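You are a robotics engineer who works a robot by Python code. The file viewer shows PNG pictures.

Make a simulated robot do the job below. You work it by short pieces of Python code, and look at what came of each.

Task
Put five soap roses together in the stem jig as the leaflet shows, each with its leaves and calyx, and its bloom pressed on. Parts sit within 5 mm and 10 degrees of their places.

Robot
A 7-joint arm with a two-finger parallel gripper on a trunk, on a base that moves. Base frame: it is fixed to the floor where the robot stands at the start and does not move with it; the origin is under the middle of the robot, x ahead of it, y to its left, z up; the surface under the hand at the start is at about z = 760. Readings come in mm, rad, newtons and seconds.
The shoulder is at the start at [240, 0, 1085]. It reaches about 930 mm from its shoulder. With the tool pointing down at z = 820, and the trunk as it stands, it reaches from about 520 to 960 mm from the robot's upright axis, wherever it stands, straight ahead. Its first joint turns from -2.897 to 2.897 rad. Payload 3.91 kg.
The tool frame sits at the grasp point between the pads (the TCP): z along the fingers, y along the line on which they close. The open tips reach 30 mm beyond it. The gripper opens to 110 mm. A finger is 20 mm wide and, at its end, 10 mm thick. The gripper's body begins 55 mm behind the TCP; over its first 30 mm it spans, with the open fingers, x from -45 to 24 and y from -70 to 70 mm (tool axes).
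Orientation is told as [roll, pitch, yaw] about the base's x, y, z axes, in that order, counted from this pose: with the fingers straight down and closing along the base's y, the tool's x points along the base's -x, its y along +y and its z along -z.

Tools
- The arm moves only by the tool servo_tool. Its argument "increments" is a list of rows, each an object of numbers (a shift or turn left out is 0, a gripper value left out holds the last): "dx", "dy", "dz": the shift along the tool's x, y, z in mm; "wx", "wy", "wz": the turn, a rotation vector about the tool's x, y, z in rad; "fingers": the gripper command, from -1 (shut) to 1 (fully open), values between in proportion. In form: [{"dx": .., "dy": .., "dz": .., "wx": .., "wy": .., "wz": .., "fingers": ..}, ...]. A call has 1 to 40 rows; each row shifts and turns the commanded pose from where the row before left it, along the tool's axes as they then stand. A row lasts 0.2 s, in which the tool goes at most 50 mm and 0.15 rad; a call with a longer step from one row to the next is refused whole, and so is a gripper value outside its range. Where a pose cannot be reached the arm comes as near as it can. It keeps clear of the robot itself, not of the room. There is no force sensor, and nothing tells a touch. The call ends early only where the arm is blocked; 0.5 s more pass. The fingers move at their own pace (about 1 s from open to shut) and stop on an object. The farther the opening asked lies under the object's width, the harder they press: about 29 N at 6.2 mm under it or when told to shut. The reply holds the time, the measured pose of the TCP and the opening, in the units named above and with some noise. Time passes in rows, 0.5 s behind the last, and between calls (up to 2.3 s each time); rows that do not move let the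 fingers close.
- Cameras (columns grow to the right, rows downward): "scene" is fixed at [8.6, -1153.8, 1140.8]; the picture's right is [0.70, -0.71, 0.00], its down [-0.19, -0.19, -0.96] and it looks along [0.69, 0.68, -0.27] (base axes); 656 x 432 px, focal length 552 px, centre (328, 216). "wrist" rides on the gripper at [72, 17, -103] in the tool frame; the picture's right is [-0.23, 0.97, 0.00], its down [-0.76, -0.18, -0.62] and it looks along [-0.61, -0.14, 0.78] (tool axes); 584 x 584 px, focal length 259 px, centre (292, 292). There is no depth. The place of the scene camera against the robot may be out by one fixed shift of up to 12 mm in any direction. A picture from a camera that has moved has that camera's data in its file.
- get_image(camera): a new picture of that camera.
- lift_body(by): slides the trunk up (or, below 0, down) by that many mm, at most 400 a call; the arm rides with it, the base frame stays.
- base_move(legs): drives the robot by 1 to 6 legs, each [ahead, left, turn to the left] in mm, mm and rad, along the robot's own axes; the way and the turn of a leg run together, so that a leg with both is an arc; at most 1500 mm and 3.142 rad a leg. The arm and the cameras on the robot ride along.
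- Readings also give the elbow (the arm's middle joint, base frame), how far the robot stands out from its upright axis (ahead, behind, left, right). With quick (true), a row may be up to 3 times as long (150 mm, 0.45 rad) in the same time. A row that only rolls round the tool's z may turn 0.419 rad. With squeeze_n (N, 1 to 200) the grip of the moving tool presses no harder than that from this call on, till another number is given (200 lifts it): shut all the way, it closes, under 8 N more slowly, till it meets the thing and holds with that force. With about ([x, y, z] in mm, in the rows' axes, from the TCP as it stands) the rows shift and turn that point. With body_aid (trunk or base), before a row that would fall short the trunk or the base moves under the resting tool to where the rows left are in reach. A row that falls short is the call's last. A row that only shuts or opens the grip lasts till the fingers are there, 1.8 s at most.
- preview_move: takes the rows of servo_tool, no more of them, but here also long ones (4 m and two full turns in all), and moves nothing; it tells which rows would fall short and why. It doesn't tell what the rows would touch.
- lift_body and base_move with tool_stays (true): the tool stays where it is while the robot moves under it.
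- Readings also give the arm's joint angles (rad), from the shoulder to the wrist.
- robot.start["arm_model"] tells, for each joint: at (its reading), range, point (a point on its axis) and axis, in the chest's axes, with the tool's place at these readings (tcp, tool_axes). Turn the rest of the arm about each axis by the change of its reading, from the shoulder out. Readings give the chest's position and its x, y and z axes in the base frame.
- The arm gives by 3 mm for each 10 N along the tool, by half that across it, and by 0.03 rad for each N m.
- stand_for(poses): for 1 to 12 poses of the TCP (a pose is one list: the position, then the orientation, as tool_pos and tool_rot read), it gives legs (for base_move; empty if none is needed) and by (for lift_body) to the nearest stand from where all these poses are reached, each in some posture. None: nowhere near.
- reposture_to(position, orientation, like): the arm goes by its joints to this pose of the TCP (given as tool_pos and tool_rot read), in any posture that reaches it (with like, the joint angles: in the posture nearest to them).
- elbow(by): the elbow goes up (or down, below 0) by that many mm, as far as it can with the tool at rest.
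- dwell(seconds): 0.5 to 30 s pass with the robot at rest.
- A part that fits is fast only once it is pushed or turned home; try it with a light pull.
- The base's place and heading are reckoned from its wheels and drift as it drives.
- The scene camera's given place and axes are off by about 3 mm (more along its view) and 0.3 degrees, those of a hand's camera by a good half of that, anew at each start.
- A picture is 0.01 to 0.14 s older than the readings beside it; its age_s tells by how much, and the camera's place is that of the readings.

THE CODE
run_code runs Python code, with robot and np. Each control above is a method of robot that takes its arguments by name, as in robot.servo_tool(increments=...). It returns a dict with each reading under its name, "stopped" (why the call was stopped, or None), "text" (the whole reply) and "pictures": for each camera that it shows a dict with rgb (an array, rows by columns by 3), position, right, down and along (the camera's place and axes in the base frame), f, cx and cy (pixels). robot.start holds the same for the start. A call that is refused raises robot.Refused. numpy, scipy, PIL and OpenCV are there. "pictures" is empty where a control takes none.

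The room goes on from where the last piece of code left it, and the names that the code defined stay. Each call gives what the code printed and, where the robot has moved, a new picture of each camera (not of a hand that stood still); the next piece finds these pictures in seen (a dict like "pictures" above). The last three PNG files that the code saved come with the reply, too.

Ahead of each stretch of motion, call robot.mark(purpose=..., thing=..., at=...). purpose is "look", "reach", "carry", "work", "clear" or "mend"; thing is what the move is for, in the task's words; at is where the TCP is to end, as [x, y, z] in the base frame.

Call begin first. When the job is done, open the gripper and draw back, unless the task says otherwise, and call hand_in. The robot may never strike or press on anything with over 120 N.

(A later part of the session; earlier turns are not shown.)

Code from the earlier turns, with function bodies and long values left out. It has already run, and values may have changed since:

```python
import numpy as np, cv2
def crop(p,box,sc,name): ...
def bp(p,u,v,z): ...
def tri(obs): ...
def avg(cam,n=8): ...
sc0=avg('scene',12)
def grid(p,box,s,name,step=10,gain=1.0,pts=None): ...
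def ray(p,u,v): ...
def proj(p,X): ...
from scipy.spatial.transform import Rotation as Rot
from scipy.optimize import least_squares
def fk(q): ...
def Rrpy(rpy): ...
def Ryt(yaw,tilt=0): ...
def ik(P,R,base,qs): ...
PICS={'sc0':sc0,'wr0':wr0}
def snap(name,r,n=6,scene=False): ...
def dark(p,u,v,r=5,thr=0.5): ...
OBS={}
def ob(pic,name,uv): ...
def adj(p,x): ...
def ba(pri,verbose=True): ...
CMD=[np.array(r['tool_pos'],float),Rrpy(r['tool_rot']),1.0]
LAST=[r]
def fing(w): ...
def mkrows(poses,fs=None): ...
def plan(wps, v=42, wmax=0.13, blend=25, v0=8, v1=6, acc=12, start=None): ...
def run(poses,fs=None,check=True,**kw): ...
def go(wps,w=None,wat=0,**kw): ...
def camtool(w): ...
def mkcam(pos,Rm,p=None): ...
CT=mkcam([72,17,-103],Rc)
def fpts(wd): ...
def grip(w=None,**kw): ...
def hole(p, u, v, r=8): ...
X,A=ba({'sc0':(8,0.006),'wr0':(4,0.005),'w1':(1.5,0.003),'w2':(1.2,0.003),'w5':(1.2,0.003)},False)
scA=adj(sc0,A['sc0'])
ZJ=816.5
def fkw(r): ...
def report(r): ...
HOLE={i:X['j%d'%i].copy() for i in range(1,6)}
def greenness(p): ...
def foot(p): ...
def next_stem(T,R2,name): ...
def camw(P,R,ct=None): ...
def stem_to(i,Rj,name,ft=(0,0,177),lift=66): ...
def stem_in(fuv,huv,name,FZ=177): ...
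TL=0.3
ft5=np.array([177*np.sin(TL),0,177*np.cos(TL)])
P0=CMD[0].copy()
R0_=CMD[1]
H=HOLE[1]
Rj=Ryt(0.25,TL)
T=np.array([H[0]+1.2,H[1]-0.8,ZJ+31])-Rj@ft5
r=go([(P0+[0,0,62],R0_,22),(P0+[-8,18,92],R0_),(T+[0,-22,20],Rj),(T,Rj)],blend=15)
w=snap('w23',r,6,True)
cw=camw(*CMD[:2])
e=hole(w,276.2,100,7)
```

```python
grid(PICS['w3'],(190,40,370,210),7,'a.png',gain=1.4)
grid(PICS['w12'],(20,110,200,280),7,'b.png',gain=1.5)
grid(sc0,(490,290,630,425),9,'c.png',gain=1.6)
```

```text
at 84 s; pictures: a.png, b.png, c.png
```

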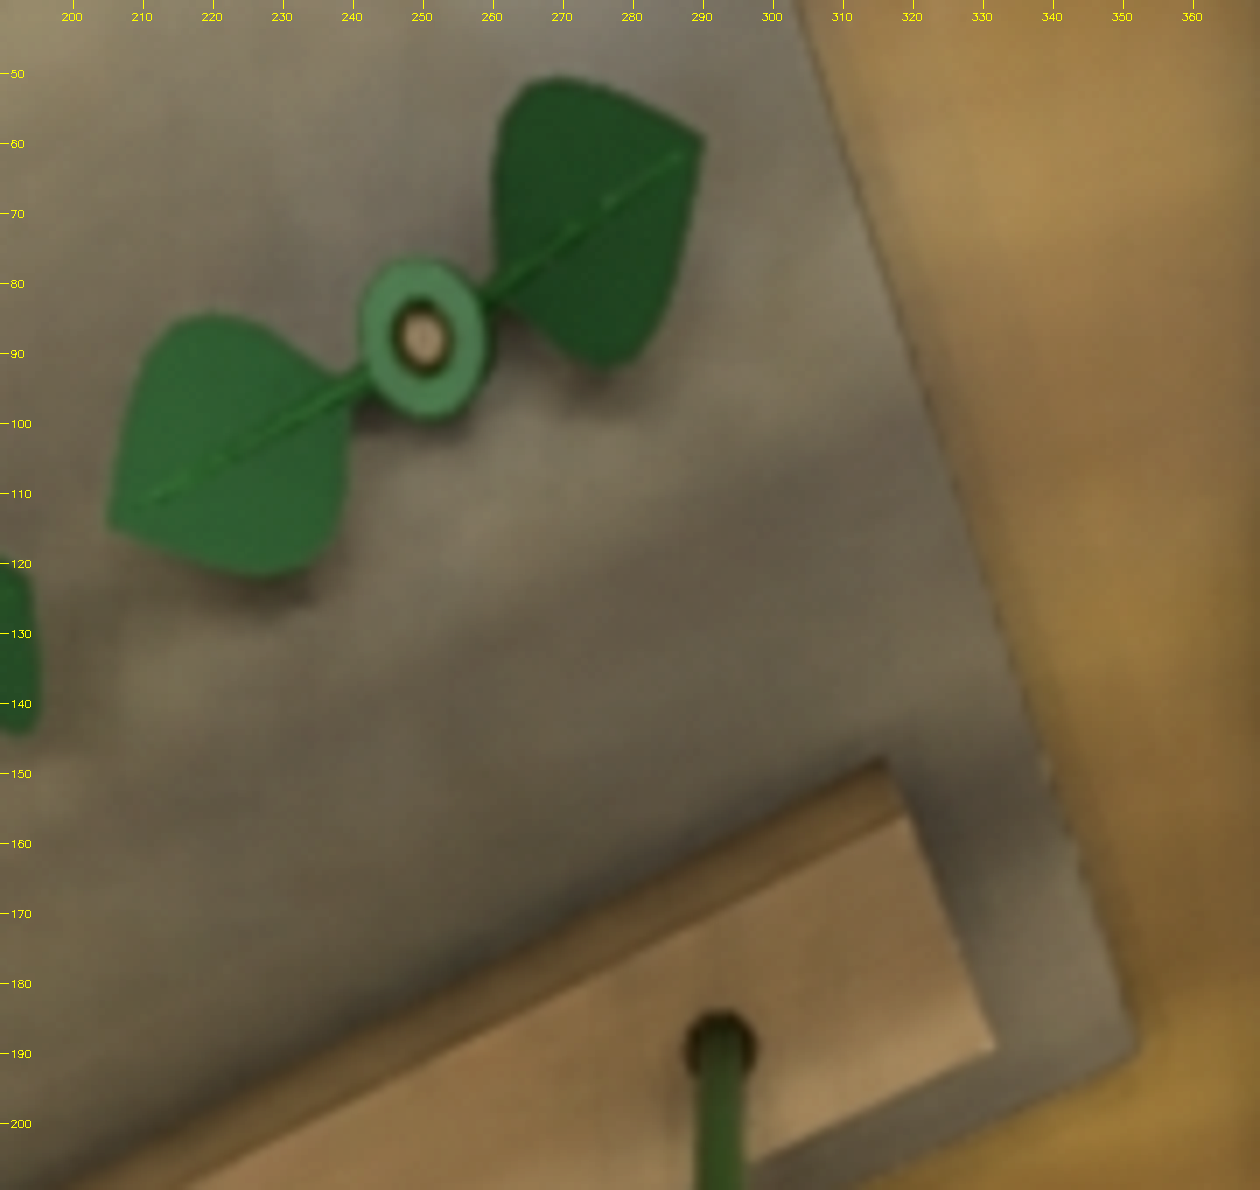

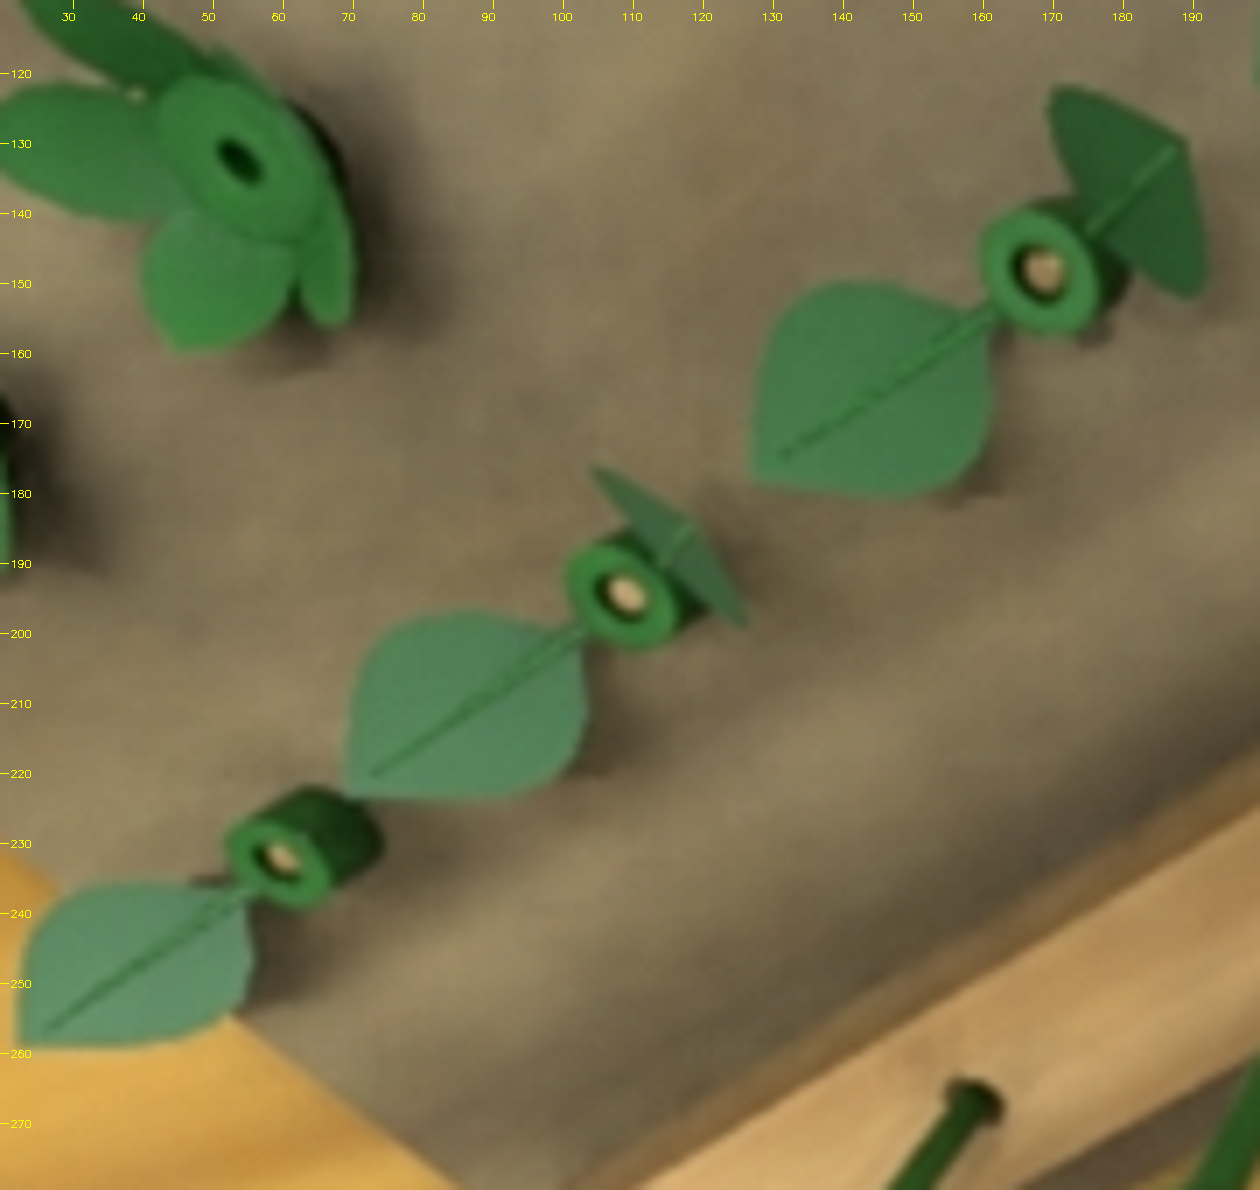

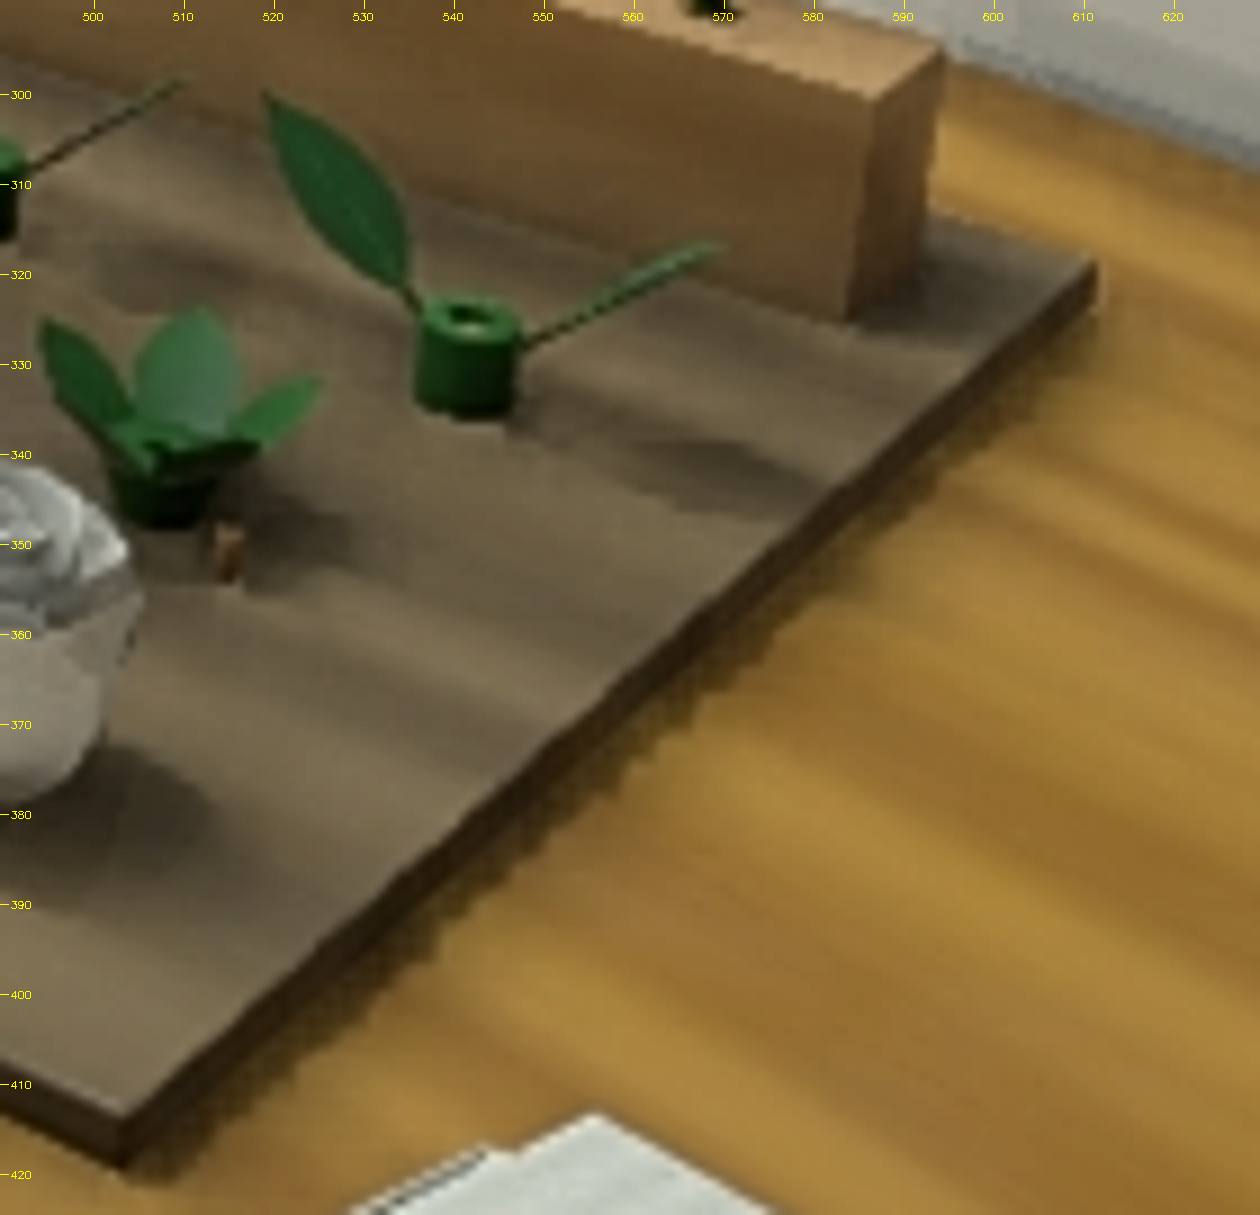

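```python
def pegspot(p,u,v,r=5):
    g=p['f32']; u0,v0=int(round(u)),int(round(v))
    if min(u0,v0)<r+8 or max(u0,v0)>583-r-8: return None
    s=g[v0-r:v0+r+1,u0-r:u0+r+1,0]; j=np.unravel_index(np.argmax(cv2.GaussianBlur(s,(0,0),1.0)),s.shape); u0+=j[1]-r; v0+=j[0]-r
    r=4; s=g[v0-r:v0+r+1,u0-r:u0+r+1,0]; d=np.clip(s-(s.min()+0.55*(s.max()-s.min())),0,None); yy,xx=np.mgrid[-r:r+1,-r:r+1]
    return (u0+(d*xx).sum()/d.sum(),v0+(d*yy).sum()/d.sum())
pts_by={}
for k in ('w2','w3','w12','w15','w19','w22'):
    p=PICS[k]; pts_by[k]=[]
    for i in range(1,6):
        uv=proj(p,X['l%d'%i]+[0,0,-1])
        if 8<uv[0]<575 and 8<uv[1]<260:
            q=pegspot(p,*uv)
            if q: ob(k,'g%d'%i,q); pts_by[k].append(q); print(k,i,np.round(q,1),np.round(q-uv,1))
for k,uv in {'s1b':(292.5,189),'tc':(352.3,189.3),'rk1':(332,189),'rk2':(319.3,155.7),'rk2b':(316,148),'l1':(250,88)}.items(): ob('w3',k,uv)
for k,uv in {'tc':(340,170.3),'rk1':(323.3,167.2),'rk2':(313.2,140.3),'rk2b':(311.6,136)}.items(): ob('w2',k,uv)
for k,uv in {'tc':(302.5,275),'rk1':(289.5,281),'rk2':(283.5,271.2),'rk2b':(283.6,261),'tc2':(216.5,121.3),'tc3':(35,236.2)}.items(): ob('w1',k,uv)
for k,uv in {'tc2':(254.5,296),'tc3':(503.3,413.8),'rk2':(371.7,237.5)}.items(): ob('sc0',k,uv)
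ob('wr0','tc2',(14.5,197))
for k,uv in {'s2b':(291,188.7),'l3':(168.5,148.4),'l4':(108.8,194.4),'l5':(59.5,232.2),'c4':(53.8,132.5),'s4b':(158.7,267.4)}.items(): ob('w12',k,uv)
ob('w15','s3b',(292,189.8)); ob('w19','s4b',(290.8,189)); ob('sc0','s4b',(515,275.4)); ob('sc0','s5b',(568.6,290.7)); ob('w22','s5b',(280,140.5))
# jig holes in the views over the jig
for k,js in {'w6':(3,4),'w9':(3,4),'w13':(2,3),'w14':(2,3),'w17':(1,2),'w18':(1,2),'w20':(1,),'w21':(1,),'w23':(1,)}.items():
    for j in js:
        uv=proj(PICS[k],X['j%d'%j]); uv=dark(PICS[k],*uv,r=7,thr=1); e=hole(PICS[k],*uv,7 if uv[1]>90 else 11); ob(k,'j%d'%j,e[0]); print(k,j,np.round(e[0],1),np.round(e[1],1))
for k,(j,uv) in {'w6':(5,(292.6,175.1)),'w9':(5,(292.6,190.2)),'w13':(4,(290.8,169.3)),'w14':(4,(293.3,189.6)),'w17':(3,(292.5,171.2)),'w18':(3,(292.8,190.3)),'w20':(2,(292.7,169)),'w21':(2,(292,190)),'w24':(1,(281,143.6))}.items(): ob(k,'j%d'%j,uv)
```

```text
w2 1 [260.9  88.9] [0.4 1.5]
w2 2 [198.5 128.7] [0.4 1.7]
w2 3 [144.9 162.9] [0.3 1.5]
w2 4 [ 98.3 192.5] [0.3 1.4]
w2 5 [ 51.2 210.9] [-6.1 -6.2]
w3 1 [250.  88.] [-1.1 -0.5]
w3 2 [170.6 139.1] [-1.1 -0.3]
w3 3 [105.5 181.5] [-1.1 -0.2]
w3 4 [ 50.6 216.6] [-1.3 -0.2]
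w12 1 [337.2  17.8] [-0.1 -2.4]
w12 2 [242.6  90.8] [-1.3 -1.6]
w12 3 [168.9 148.1] [-1.9 -1.4]
w12 4 [109.2 194.4] [-2.5 -0.7]
w12 5 [ 60. 232.] [-3.6 -0.6]
w15 2 [322.7  14.9] [-1.5 -1.1]
w15 3 [236.3  99.5] [-2.  -0.8]
w15 4 [171.2 163.3] [-1.9 -0.4]
w15 5 [120.4 213.1] [-2.  -0.1]
w19 4 [228.8 105.9] [-0.9 -1.1]
w19 5 [172.9 175.4] [-0.9 -0.9]
w22 5 [181.9  55.9] [-0.   0.1]
w6 3 [137.5  35.6] [13.2 20.5]
w6 4 [225.7 114.7] [12.  14.8]
w9 3 [101.7  25.1] [15.6 26.1]
w9 4 [212.6 121.1] [14.1 16.9]
w13 2 [142.9  62. ] [10.9 17.2]
w13 3 [224.9 121.6] [10.8 13. ]
w14 2 [96.7 52.6] [14.3 24.3]
w14 3 [208.6 130.7] [13.3 17.3]
w17 1 [143.4  83.1] [10.1 16.2]
w17 2 [224.3 130.9] [ 9.7 12.5]
w18 1 [95.5 78.8] [13.3 21.7]
w18 2 [205.1 140.9] [12.6 16.4]
w20 1 [221.7 136.7] [ 9.7 12.3]
w21 1 [201.7 151.2] [12.6 15.9]
w23 1 [276.4  99.9] [11.6 13.3]
at 84 s; pictures: none, as the robot has not moved
```

```python
del OBS[('w2','g5')]
# given mount = mean over pictures
WN=[k for k in PICS if k[0]=='w' and not k.endswith('s') and 'T' in PICS[k]]
cts=[camtool(PICS[k]) for k in WN]; GP=np.mean([c[0] for c in cts],0); GR=Rot.from_matrix([c[1] for c in cts]).mean().as_matrix()
print('given mount',GP,np.std([c[0] for c in cts],0),np.std([Rot.from_matrix(c[1]@GR.T).as_rotvec() for c in cts],0)*1000)
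def prior_pose(p):
    P,R=p['T']; Rm=np.stack([p['right'],p['down'],p['along']],1); R2=Rm@GR.T; P2=p['position']-R2@GP
    return (P+P2)/2, Rot.from_matrix([R,R2]).mean().as_matrix()
TOOLOBS=[]  # (point in tool frame, uv, sigma)
def ba2(verbose=True,sp=0.8,sr=0.002):
    from scipy.sparse import lil_matrix
    pics=sorted({p for p,n in OBS if p[0]=='w' and not p.endswith('s')})
    names=sorted({n for (p,n) in OBS if sum(nn==n for _,nn in OBS)>=2})
    PP={p:prior_pose(PICS[p]) for p in pics}
    ol=[(p,n) for (p,n) in OBS if n in names]
    X0=[tri([(scA if p=='sc0' or p.endswith('s') else PICS[p],*OBS[(p,n)]) for p,nn in ol if nn==n])[0] for n in names]
    idx={p:[(names.index(n),OBS[(p,n)]) for pp,n in ol if pp==p] for p in set(pp for pp,_ in ol)}
    def cams(x):
        ct=mkcam(GP+x[:3],Rot.from_rotvec(x[3:6]).as_matrix()@GR); out={}
        for i,p in enumerate(pics):
            y=x[12+6*i:18+6*i]; out[p]=camw(PP[p][0]+y[:3],Rot.from_rotvec(y[3:]).as_matrix()@PP[p][1],ct)
        return ct,adj(sc0,x[6:12]),out
    def f(x):
        ct,s_,cs=cams(x); Xs=x[12+6*len(pics):].reshape(-1,3)
        res=[x[:3]/1.5,x[3:6]/0.003,x[6:9]/8,x[9:12]/0.006]
        for i,p in enumerate(pics):
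            y=x[12+6*i:18+6*i]; k=6 if p=='wr0' else 1; res+=[y[:3]/sp/k,y[3:]/sr/(2.5 if p=='wr0' else 1)]
        for p,l in idx.items():
            c=cs.get(p,s_); res.append(((proj(c,Xs[[a for a,b in l]])-np.array([b for a,b in l]))/0.35).ravel())
        for Pt,uv,sg in TOOLOBS: res.append((proj(ct,Pt)-uv)/sg)
        return np.concatenate(res)
    s=least_squares(f,np.r_[np.zeros(12+6*len(pics)),np.ravel(X0)],loss='soft_l1',f_scale=2,x_scale='jac')
    ct,s_,cs=cams(s.x); Xn=dict(zip(names,s.x[12+6*len(pics):].reshape(-1,3)))
    cov=np.linalg.inv(s.jac.T@s.jac); sd=np.sqrt(np.diag(cov))
    if verbose:
        print('rms',np.sqrt(np.mean(s.fun**2)),'mount',ct['position'],s.x[3:6]*1000,'sd',sd[:3],sd[3:6]*1000,'scene',s.x[6:9],s.x[9:12]*1000)
        print('pose corr sd',np.std([s.x[12+6*i:15+6*i] for i,p in enumerate(pics) if p!='wr0'],0),1000*np.std([s.x[15+6*i:18+6*i] for i,p in enumerate(pics) if p!='wr0'],0))
        for j,n in enumerate(names): print(n,Xn[n],sd[12+6*len(pics)+3*j:][:3])
    return Xn,ct,s_,cs
TOOLOBS=[((10.3,0,30),(289.25,231),1.0),((0,0,44),(291.8,236.8),np.array([0.5,5]))]
X,CT2,scB,CS=ba2()
```

```text
given mount [  72.95   16.79 -104.3 ] [0.93 0.84 0.79] [1.53 1.41 1.49]
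rms 0.48209937313028967 mount [  72.     16.37 -104.27] [-0.32 -0.65  0.41] sd [0.69 0.41 1.04] [1.72 2.03 1.18] scene [ 6.42  2.39 -5.69] [-2.65  3.31  4.01]
pose corr sd [0.45 0.34 0.26] [0.49 0.64 0.37]
c2 [ 640.87 -590.89  779.88] [0.74 0.76 1.91]
c3 [ 639.37 -705.58  778.21] [0.78 1.23 2.12]
c4 [ 653.69 -787.16  778.52] [0.8  1.43 2.07]
c5 [ 648.42 -858.26  779.  ] [0.84 2.21 2.46]
g1 [ 716.16 -538.28  780.55] [0.72 0.59 2.09]
g2 [ 715.44 -622.27  781.25] [0.71 0.64 1.61]
g3 [ 714.8  -706.38  780.91] [0.72 0.8  1.71]
g4 [ 714.06 -790.43  781.23] [0.74 0.86 1.65]
g5 [ 713.31 -873.99  781.77] [0.77 1.11 1.93]
j1 [ 666.07 -150.56  817.16] [0.75 0.52 1.26]
j2 [683.99 -72.71 817.48] [0.76 0.51 1.31]
j3 [702.03   4.99 817.03] [0.79 0.51 1.42]
j4 [720.03  82.81 817.52] [0.84 0.53 1.57]
j5 [738.71 160.92 815.51] [1.12 0.72 2.79]
l1 [ 716.25 -538.05  782.1 ] [0.72 0.59 1.43]
l2 [ 715.36 -621.46  782.88] [0.76 0.69 1.49]
l3 [ 714.91 -705.41  783.14] [0.74 0.74 1.51]
l4 [ 714.03 -789.23  782.9 ] [0.76 0.86 1.52]
l5 [ 713.14 -872.93  782.92] [0.8  0.98 1.56]
p1 [ 589.06 -271.91  798.49] [0.71 0.62 1.43]
p2 [ 575.24 -336.52  799.15] [0.69 0.65 1.43]
p3 [ 655.57 -286.36  798.88] [0.78 0.63 1.4 ]
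p4 [ 641.71 -350.52  799.02] [0.76 0.64 1.4 ]
p5 [ 722.39 -300.06  799.34] [0.9  0.68 1.42]
p6 [ 708.44 -365.24  798.9 ] [0.84 0.66 1.41]
rk1 [ 812.41 -506.83  806.7 ] [1.06 0.62 2.39]
rk2 [ 781.47 -506.61  809.54] [0.8  0.59 1.5 ]
rk2b [ 782.08 -506.79  771.84] [0.9  0.63 2.33]
s1b [ 796.   -538.72  809.62] [0.8  0.6  1.45]
s1c [ 796.53 -539.13  902.67] [0.81 0.61 1.37]
s1t [ 795.33 -538.58  980.17] [0.85 0.62 1.31]
s2b [ 795.13 -622.96  810.12] [0.8  0.65 1.47]
s2c [ 795.72 -623.61  902.84] [0.84 0.75 1.4 ]
s2t [ 795.29 -622.73  979.67] [0.85 0.81 1.35]
s3b [ 794.43 -706.85  810.  ] [0.81 0.72 1.5 ]
s4b [ 793.9  -791.1   809.68] [0.83 0.81 1.53]
s5b [ 793.26 -874.69  809.49] [0.98 0.93 1.67]
tc [ 836.23 -487.79  766.01] [1.21 0.68 2.55]
tc2 [ 517.71 -485.15  765.82] [0.68 0.76 1.52]
tc3 [ 513.94 -922.84  767.35] [0.97 1.03 1.71]
at 84 s; pictures: none, as the robot has not moved
```

```python
CT=CT2; scA=scB
HOLE={i:np.array([666.0+18.05*(i-1),-150.55+77.85*(i-1),817.2]) for i in range(1,6)}
JY=np.arctan2(77.85,18.05); print(JY)
LEAF={i:np.array([716.2-0.73*(i-1),-538.1-83.9*(i-1),782.8]) for i in range(1,6)}
LY=np.arctan2(83.9,0.73)
P0=CMD[0].copy(); R0_=CMD[1]
robot.mark(purpose='clear',thing='stem',at=[float(P0[0]),float(P0[1]),1025])
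r=grip(34); snap('w25',r,4,True)
T=np.array([LEAF[1][0]-0.4,LEAF[1][1],801.5]); RL=Ryt(LY)
robot.mark(purpose='reach',thing='leaves',at=T.tolist())
r=go([([P0[0],P0[1],1020],R0_,25),([P0[0]+4,P0[1]-40,1034],R0_),(T+[-2,18,85],RL),(T+[0,0,50],RL,25),(T,RL,14)],blend=14)
w=snap('w26',r,6,True)
cw=camw(*CMD[:2]); grid(w,(222,170,362,330),7,'a.png',gain=1.3,pts=[proj(CT,[0,0,18.7])])
grid(PICS['w26s'],(320,200,410,290),10,'b.png',gain=1.6)
```

```text
1.3429657777377118
t 84.9 cmd [ 663.5  -152.26  945.4 ] grip 33.9 | meas-cmd [ 1.    0.36 -0.7 ] [ 0. -5. -0.] | fk-cmd [ 0.98 -0.6  -0.24] [-0. -5. -0.] | q [-1.901, 1.593, 1.417, 2.297, 1.686, 1.475, 2.258] zc 1087.2 
t 89.6 cmd [ 715.8 -538.1  801.5] grip 33.9 | meas-cmd [ 1.4  1.6 -0.1] [ 1.  2. -4.] | fk-cmd [0.72 0.34 1.08] [ 1.  2. -3.] | q [-0.742, 1.623, 1.817, 1.927, 1.606, 1.323, 0.169] zc 1087.3
at 90 s; pictures: scene, wrist, a.png, b.png
```

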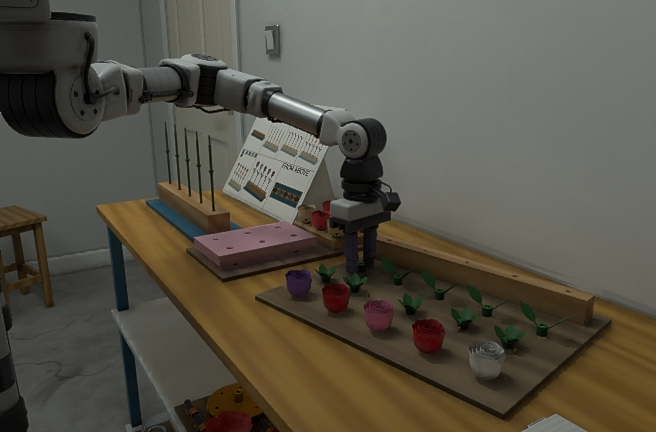

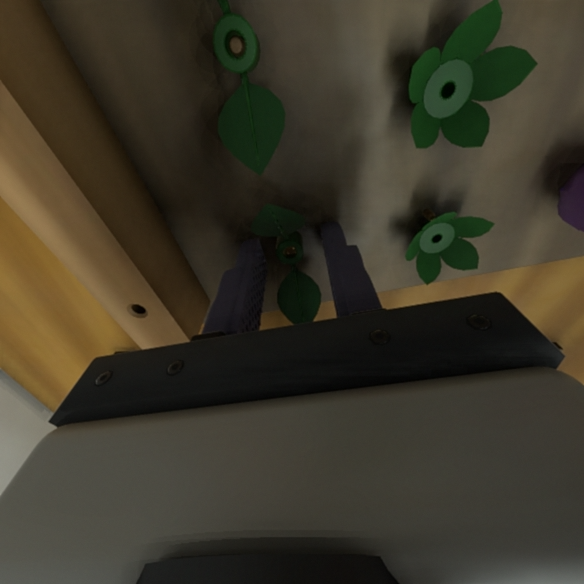

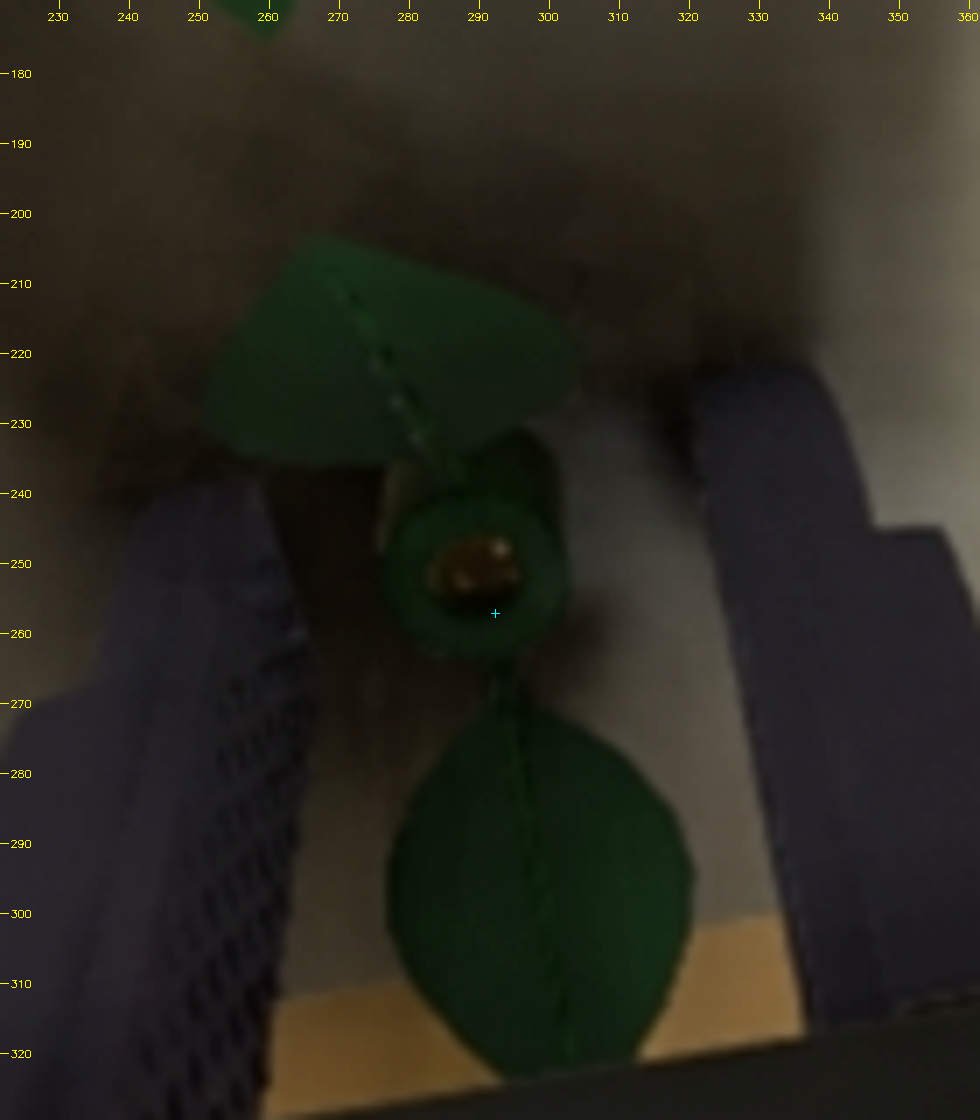

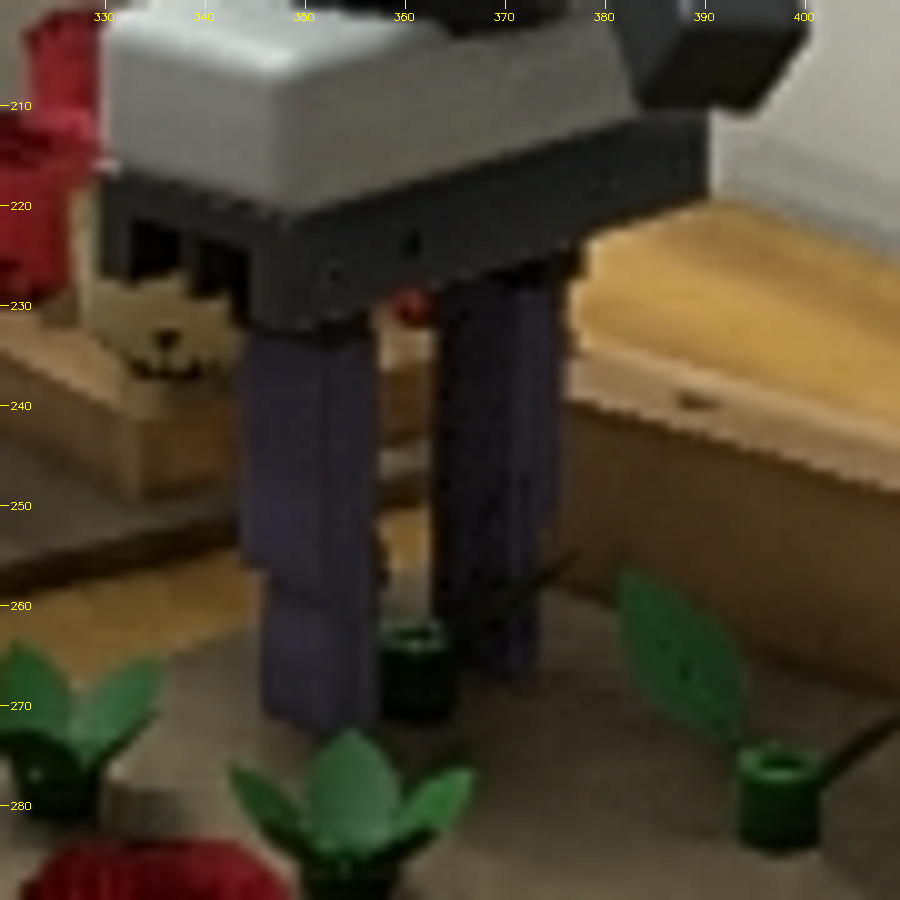

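```python
grid(w,(200,0,280,90),10,'a.png',gain=1.8,step=5)
grid(w,(400,50,500,290),6,'b.png',gain=1.8)
grid(w,(115,290,165,330),14,'c.png',gain=1.5,step=5)
```

```text
at 90 s; pictures: a.png, b.png, c.png
```

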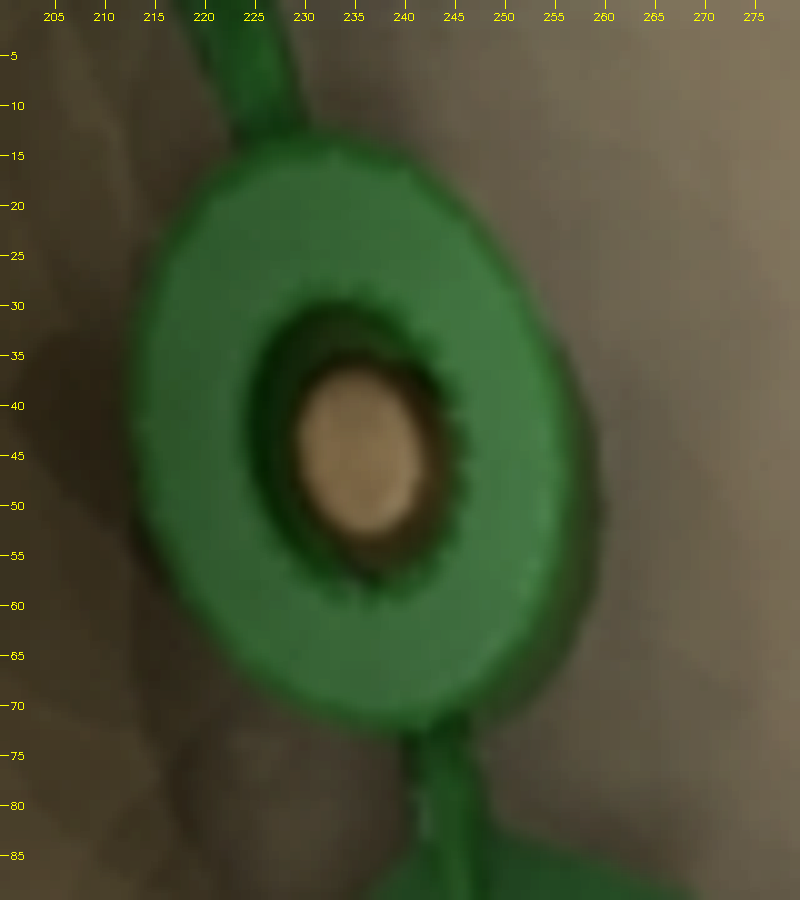

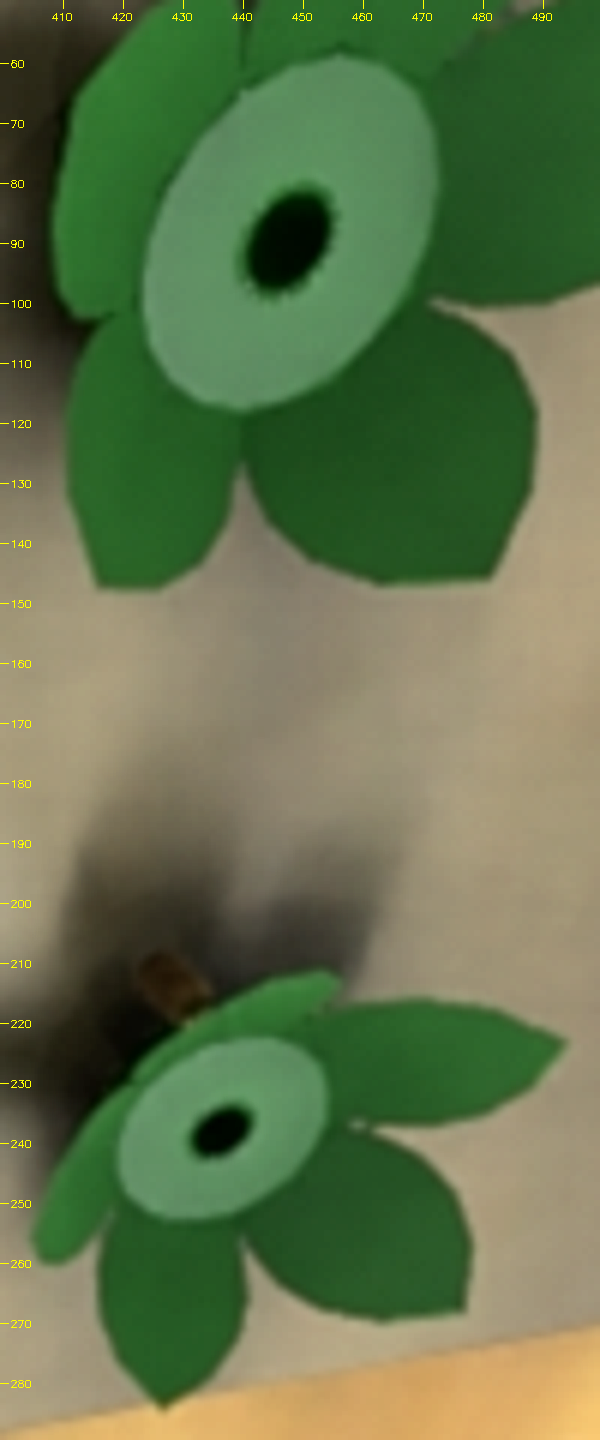

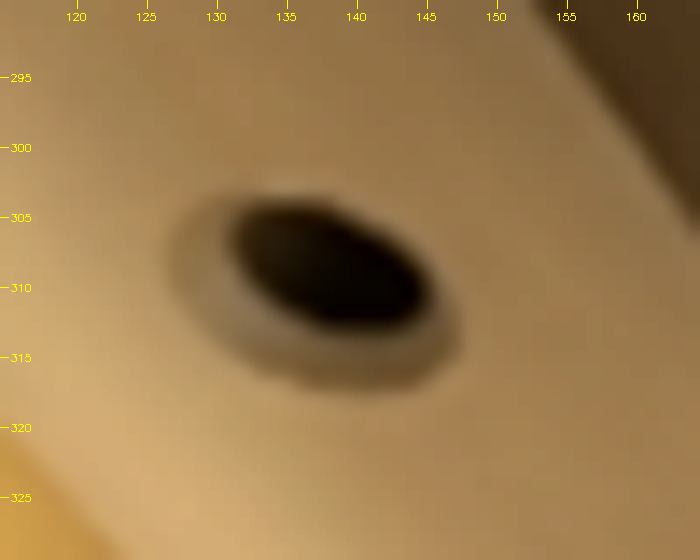

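```python
for k,uv in {'l1':(289.7,251.9),'l2':(234.9,44.0),'g2':(235.5,44.7),'c2':(447.6,89.6),'c1':(436.6,238),'s1b':(137,310.3)}.items(): ob('w26',k,uv)
X,CT2,scB,CS=ba2()
P,R=prior_pose(PICS['w26']); c=CS['w26']; Rm=np.stack([c['right'],c['down'],c['along']],1)@np.stack([CT2['right'],CT2['down'],CT2['along']],1).T
Pt=c['position']-Rm@CT2['position']; print('TCP',Pt,'ring in tool',Rm.T@(X['l1']-Pt))
```

```text
rms 0.49522125891612706 mount [  71.36   16.3  -103.67] [ 0.01 -0.56  0.47] sd [0.54 0.38 0.97] [1.61 1.91 1.15] scene [ 6.44  1.35 -6.44] [-2.49  3.24  4.04]
pose corr sd [0.43 0.34 0.27] [0.48 0.61 0.47]
c1 [ 639.12 -526.18  778.7 ] [0.57 0.58 1.28]
c2 [ 641.36 -591.45  778.73] [0.55 0.46 1.32]
c3 [ 639.87 -706.13  777.34] [0.65 1.13 2.01]
c4 [ 654.18 -787.69  777.76] [0.67 1.34 1.97]
c5 [ 648.88 -858.92  778.2 ] [0.73 2.13 2.37]
g1 [ 716.84 -538.6   780.11] [0.53 0.47 1.97]
g2 [ 715.98 -622.59  780.17] [0.51 0.46 1.4 ]
g3 [ 715.37 -706.86  780.03] [0.54 0.65 1.6 ]
g4 [ 714.58 -791.07  780.31] [0.57 0.73 1.55]
g5 [ 713.82 -874.7   780.95] [0.62 0.99 1.83]
j1 [ 666.74 -150.58  816.34] [0.56 0.49 1.13]
j2 [684.66 -72.66 816.63] [0.57 0.47 1.17]
j3 [702.71   5.13 816.22] [0.6  0.47 1.3 ]
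j4 [720.71  83.03 816.71] [0.66 0.48 1.45]
j5 [739.4  161.2  814.72] [0.99 0.67 2.73]
l1 [ 717.11 -538.36  781.52] [0.52 0.46 1.19]
l2 [ 715.86 -622.53  781.83] [0.54 0.45 1.37]
l3 [ 715.48 -705.95  782.21] [0.57 0.6  1.34]
l4 [ 714.57 -789.91  781.99] [0.6  0.7  1.36]
l5 [ 713.65 -873.71  782.03] [0.66 0.8  1.4 ]
p1 [ 589.61 -272.04  797.62] [0.58 0.59 1.28]
p2 [ 575.77 -336.72  798.28] [0.56 0.61 1.29]
p3 [ 656.19 -286.52  798.  ] [0.64 0.59 1.26]
p4 [ 642.31 -350.75  798.13] [0.62 0.6  1.25]
p5 [ 723.07 -300.24  798.46] [0.75 0.64 1.28]
p6 [ 709.1  -365.49  798.01] [0.69 0.61 1.26]
rk1 [ 813.18 -507.23  805.77] [0.91 0.52 2.31]
rk2 [ 782.2  -506.99  808.66] [0.61 0.49 1.36]
rk2b [ 782.82 -507.19  770.87] [0.72 0.53 2.23]
s1b [ 796.73 -539.15  808.61] [0.58 0.46 1.19]
s1c [ 797.28 -539.54  901.87] [0.63 0.51 1.24]
s1t [ 796.09 -538.97  979.45] [0.69 0.53 1.2 ]
s2b [ 795.84 -623.4   809.26] [0.61 0.52 1.31]
s2c [ 796.45 -624.12  902.03] [0.67 0.64 1.26]
s2t [ 796.03 -623.23  978.92] [0.69 0.7  1.24]
s3b [ 795.1  -707.38  809.14] [0.63 0.58 1.35]
s4b [ 794.55 -791.75  808.79] [0.66 0.65 1.38]
s5b [ 793.94 -875.46  808.6 ] [0.82 0.75 1.5 ]
tc [ 837.04 -488.2   764.99] [1.05 0.58 2.46]
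tc2 [ 518.16 -485.52  764.89] [0.57 0.7  1.36]
tc3 [ 514.27 -923.68  766.47] [0.89 0.86 1.55]
TCP [ 716.58 -535.96  801.59] ring in tool [ 2.4  -0.57 20.07]
at 90 s; pictures: none, as the robot has not moved
```

```python
CT=CT2; scA=scB
r=grip()
w=snap('w27',r,8,True)
grid(w,(242,190,342,330),8,'a.png',gain=2.2)
s=PICS['w27s']
pts=[proj(scA,[HOLE[i][0]+.7,HOLE[i][1],z]) for i in range(1,6) for z in (816.4,905,982)]
grid(s,(155,110,230,220),11,'b.png',gain=1.6,pts=pts,step=5)
p=PICS['w23']; pts=[proj(CS['w23'],[HOLE[i][0]+.7,HOLE[i][1],z]) for i in range(2,6) for z in (816.4,905,982)]
grid(p,(340,105,584,280),6,'c.png',gain=1.5,pts=pts)
```

```text
t 90.4 cmd [ 715.8 -538.1  801.5] grip 13.2 | meas-cmd [ 1.   1.6 -0.2] [ 1.  2. -4.] | fk-cmd [0.91 0.37 1.08] [ 1.  1. -3.] | q [-0.742, 1.623, 1.817, 1.927, 1.607, 1.323, 0.169] zc 1087.3
at 90 s; pictures: scene, wrist, a.png, b.png, c.png
```

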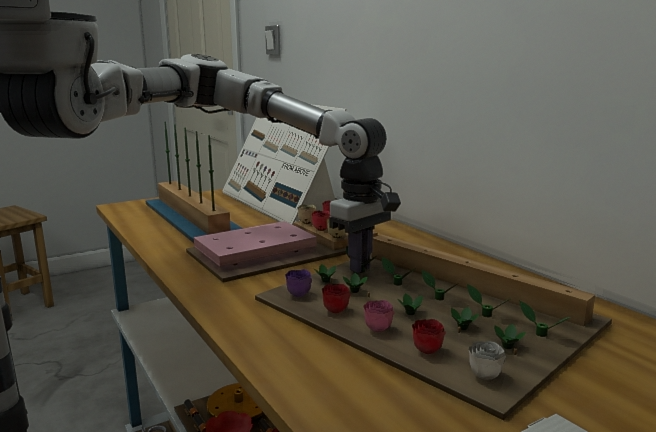

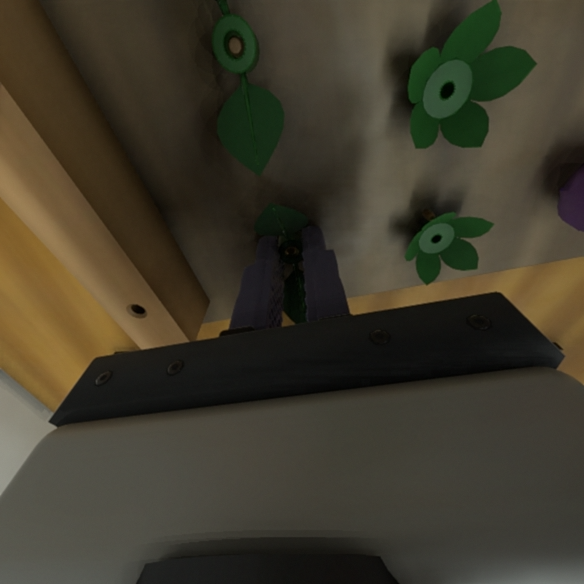

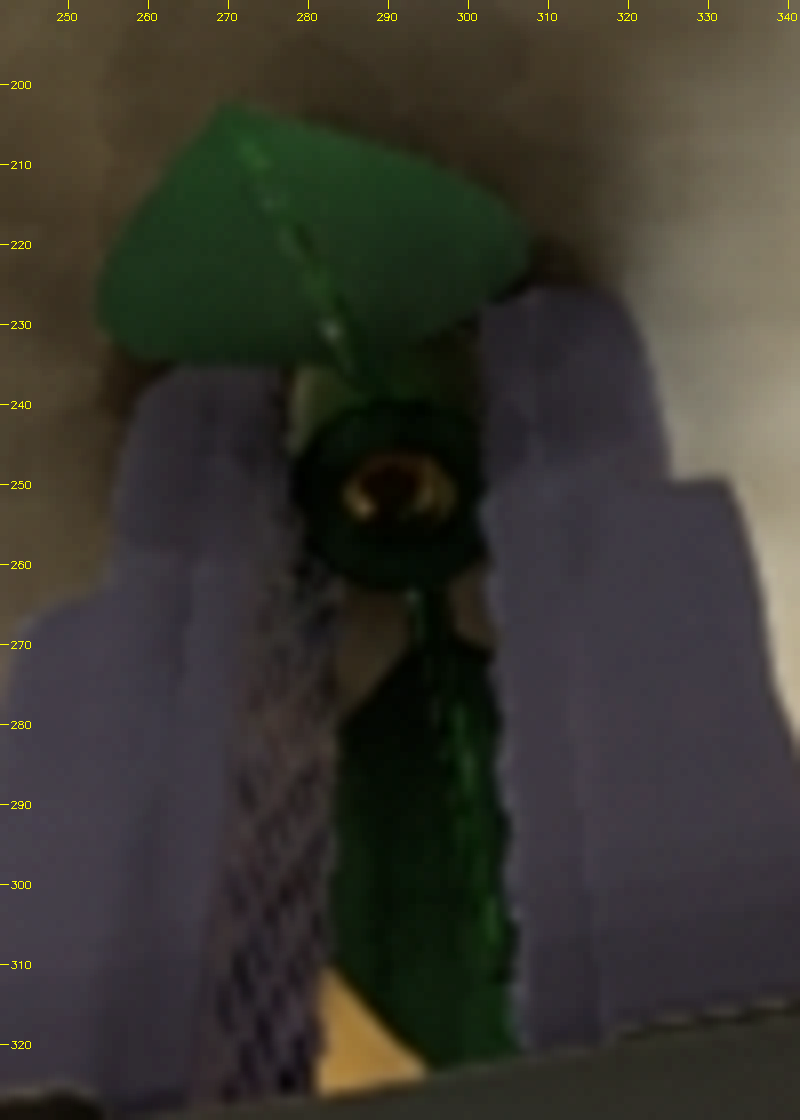

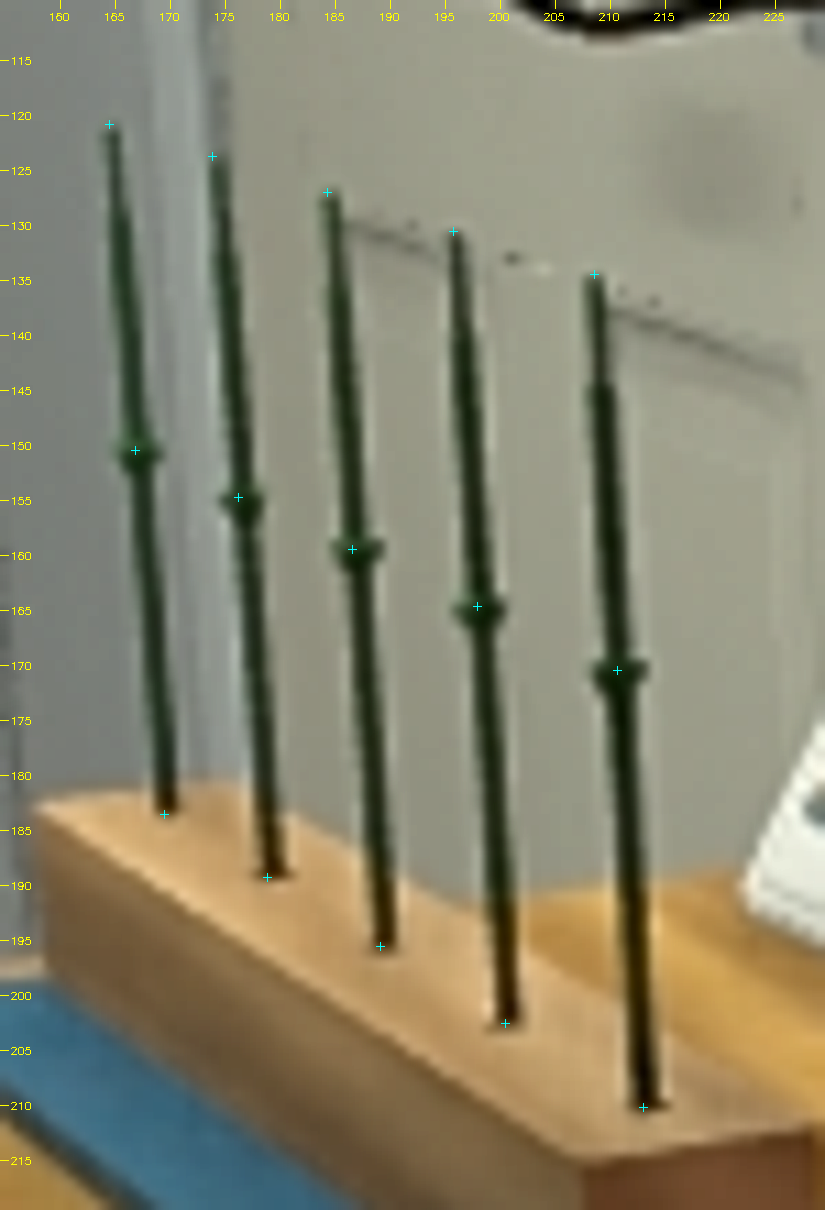

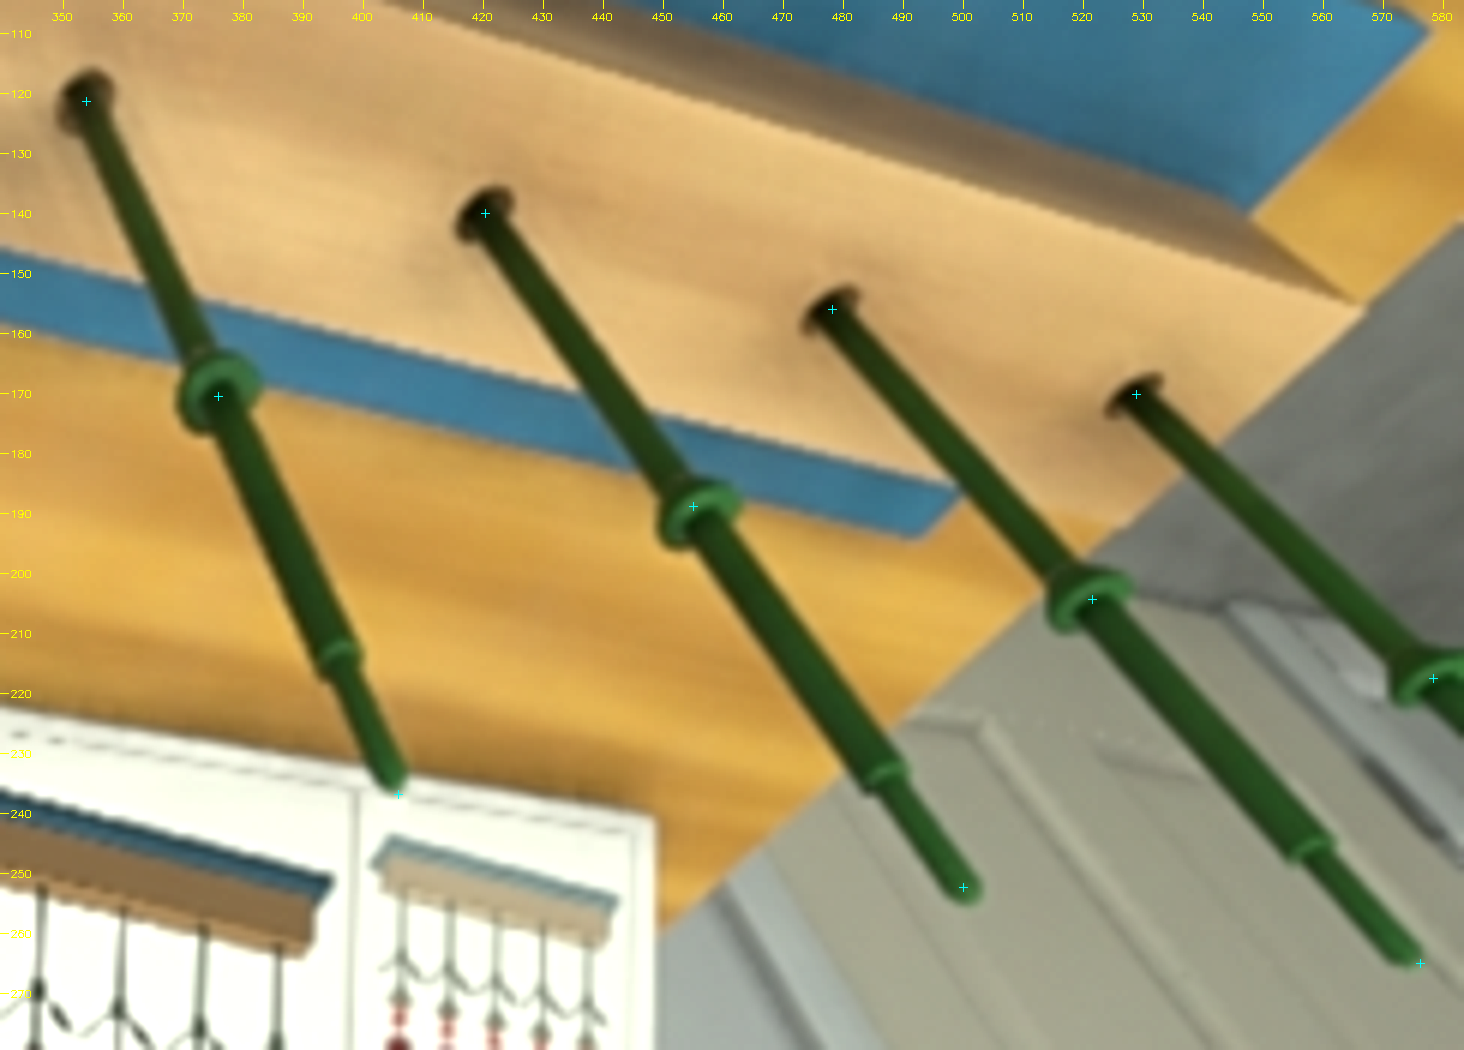

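```python
t=tri([(CS['w3'],205,114.5),(CS['w26'],267,203),(CS['w2'],228,108.5),(scA,376.3,254.8)]); print(t,t[0]-X['l1'])
t2=tri([(CS['w3'],290.5,59.5),(CS['w2'],291.3,68.5),(scA,345.6,244.5)]); print(t2,t2[0]-X['l1'])
LT=t[0]-X['l1']
ring=bp(CT,291.2,251.4,20.1); lt=bp(CT,269.7,202,20.1-LT[2]); print(ring,lt,np.degrees(np.arctan2(*(lt-ring)[1::-1])))
HOLE={i:np.array([666.7+18.05*(i-1),-150.55+77.9*(i-1),816.4]) for i in range(1,6)}
ZT=981.5
P0=CMD[0].copy(); R0_=CMD[1]; Rj=Ryt(JY)
T=np.array([HOLE[5][0],HOLE[5][1],ZT+90])-Rj@[ring[0],0,0]
robot.mark(purpose='carry',thing='leaves',at=[float(T[0]),float(T[1]),938])
r=go([(P0+[0,0,30],R0_,12),(P0+[-2,20,75],R0_),([690,-230,1060],Rj),(T+[-8,-50,6],Rj),(T,Rj)],blend=20)
w=snap('w28',r,8,True)
grid(w,(242,150,342,290),8,'a.png',gain=1.4)
```

```text
(array([ 716.55, -575.07,  807.66]), [array([ 0.1, -0.2]), array([1. , 0.7]), array([-0.1,  0.2]), array([0.2, 0.1])]) [ -0.56 -36.71  26.14]
(array([ 717.3 , -501.72,  808.81]), [array([-0.1, -0.6]), array([ 0.3, -0.3]), array([0.3, 0. ])]) [ 0.19 36.64 27.3 ]
[ 2.47  0.04 20.1 ] [39.57  0.42 -6.04] 0.5807051095234619
t 95.6 cmd [ 739.46  163.46 1071.5 ] grip 13.2 | meas-cmd [1.34 1.94 0.8 ] [-2.  1. -2.] | fk-cmd [ 1.82 -0.15 -0.56] [-2.  2. -5.] | q [-1.433, 1.829, 1.471, 0.675, 1.482, 1.836, 2.306] zc 1084.2
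at 96 s; pictures: scene, wrist, a.png
```

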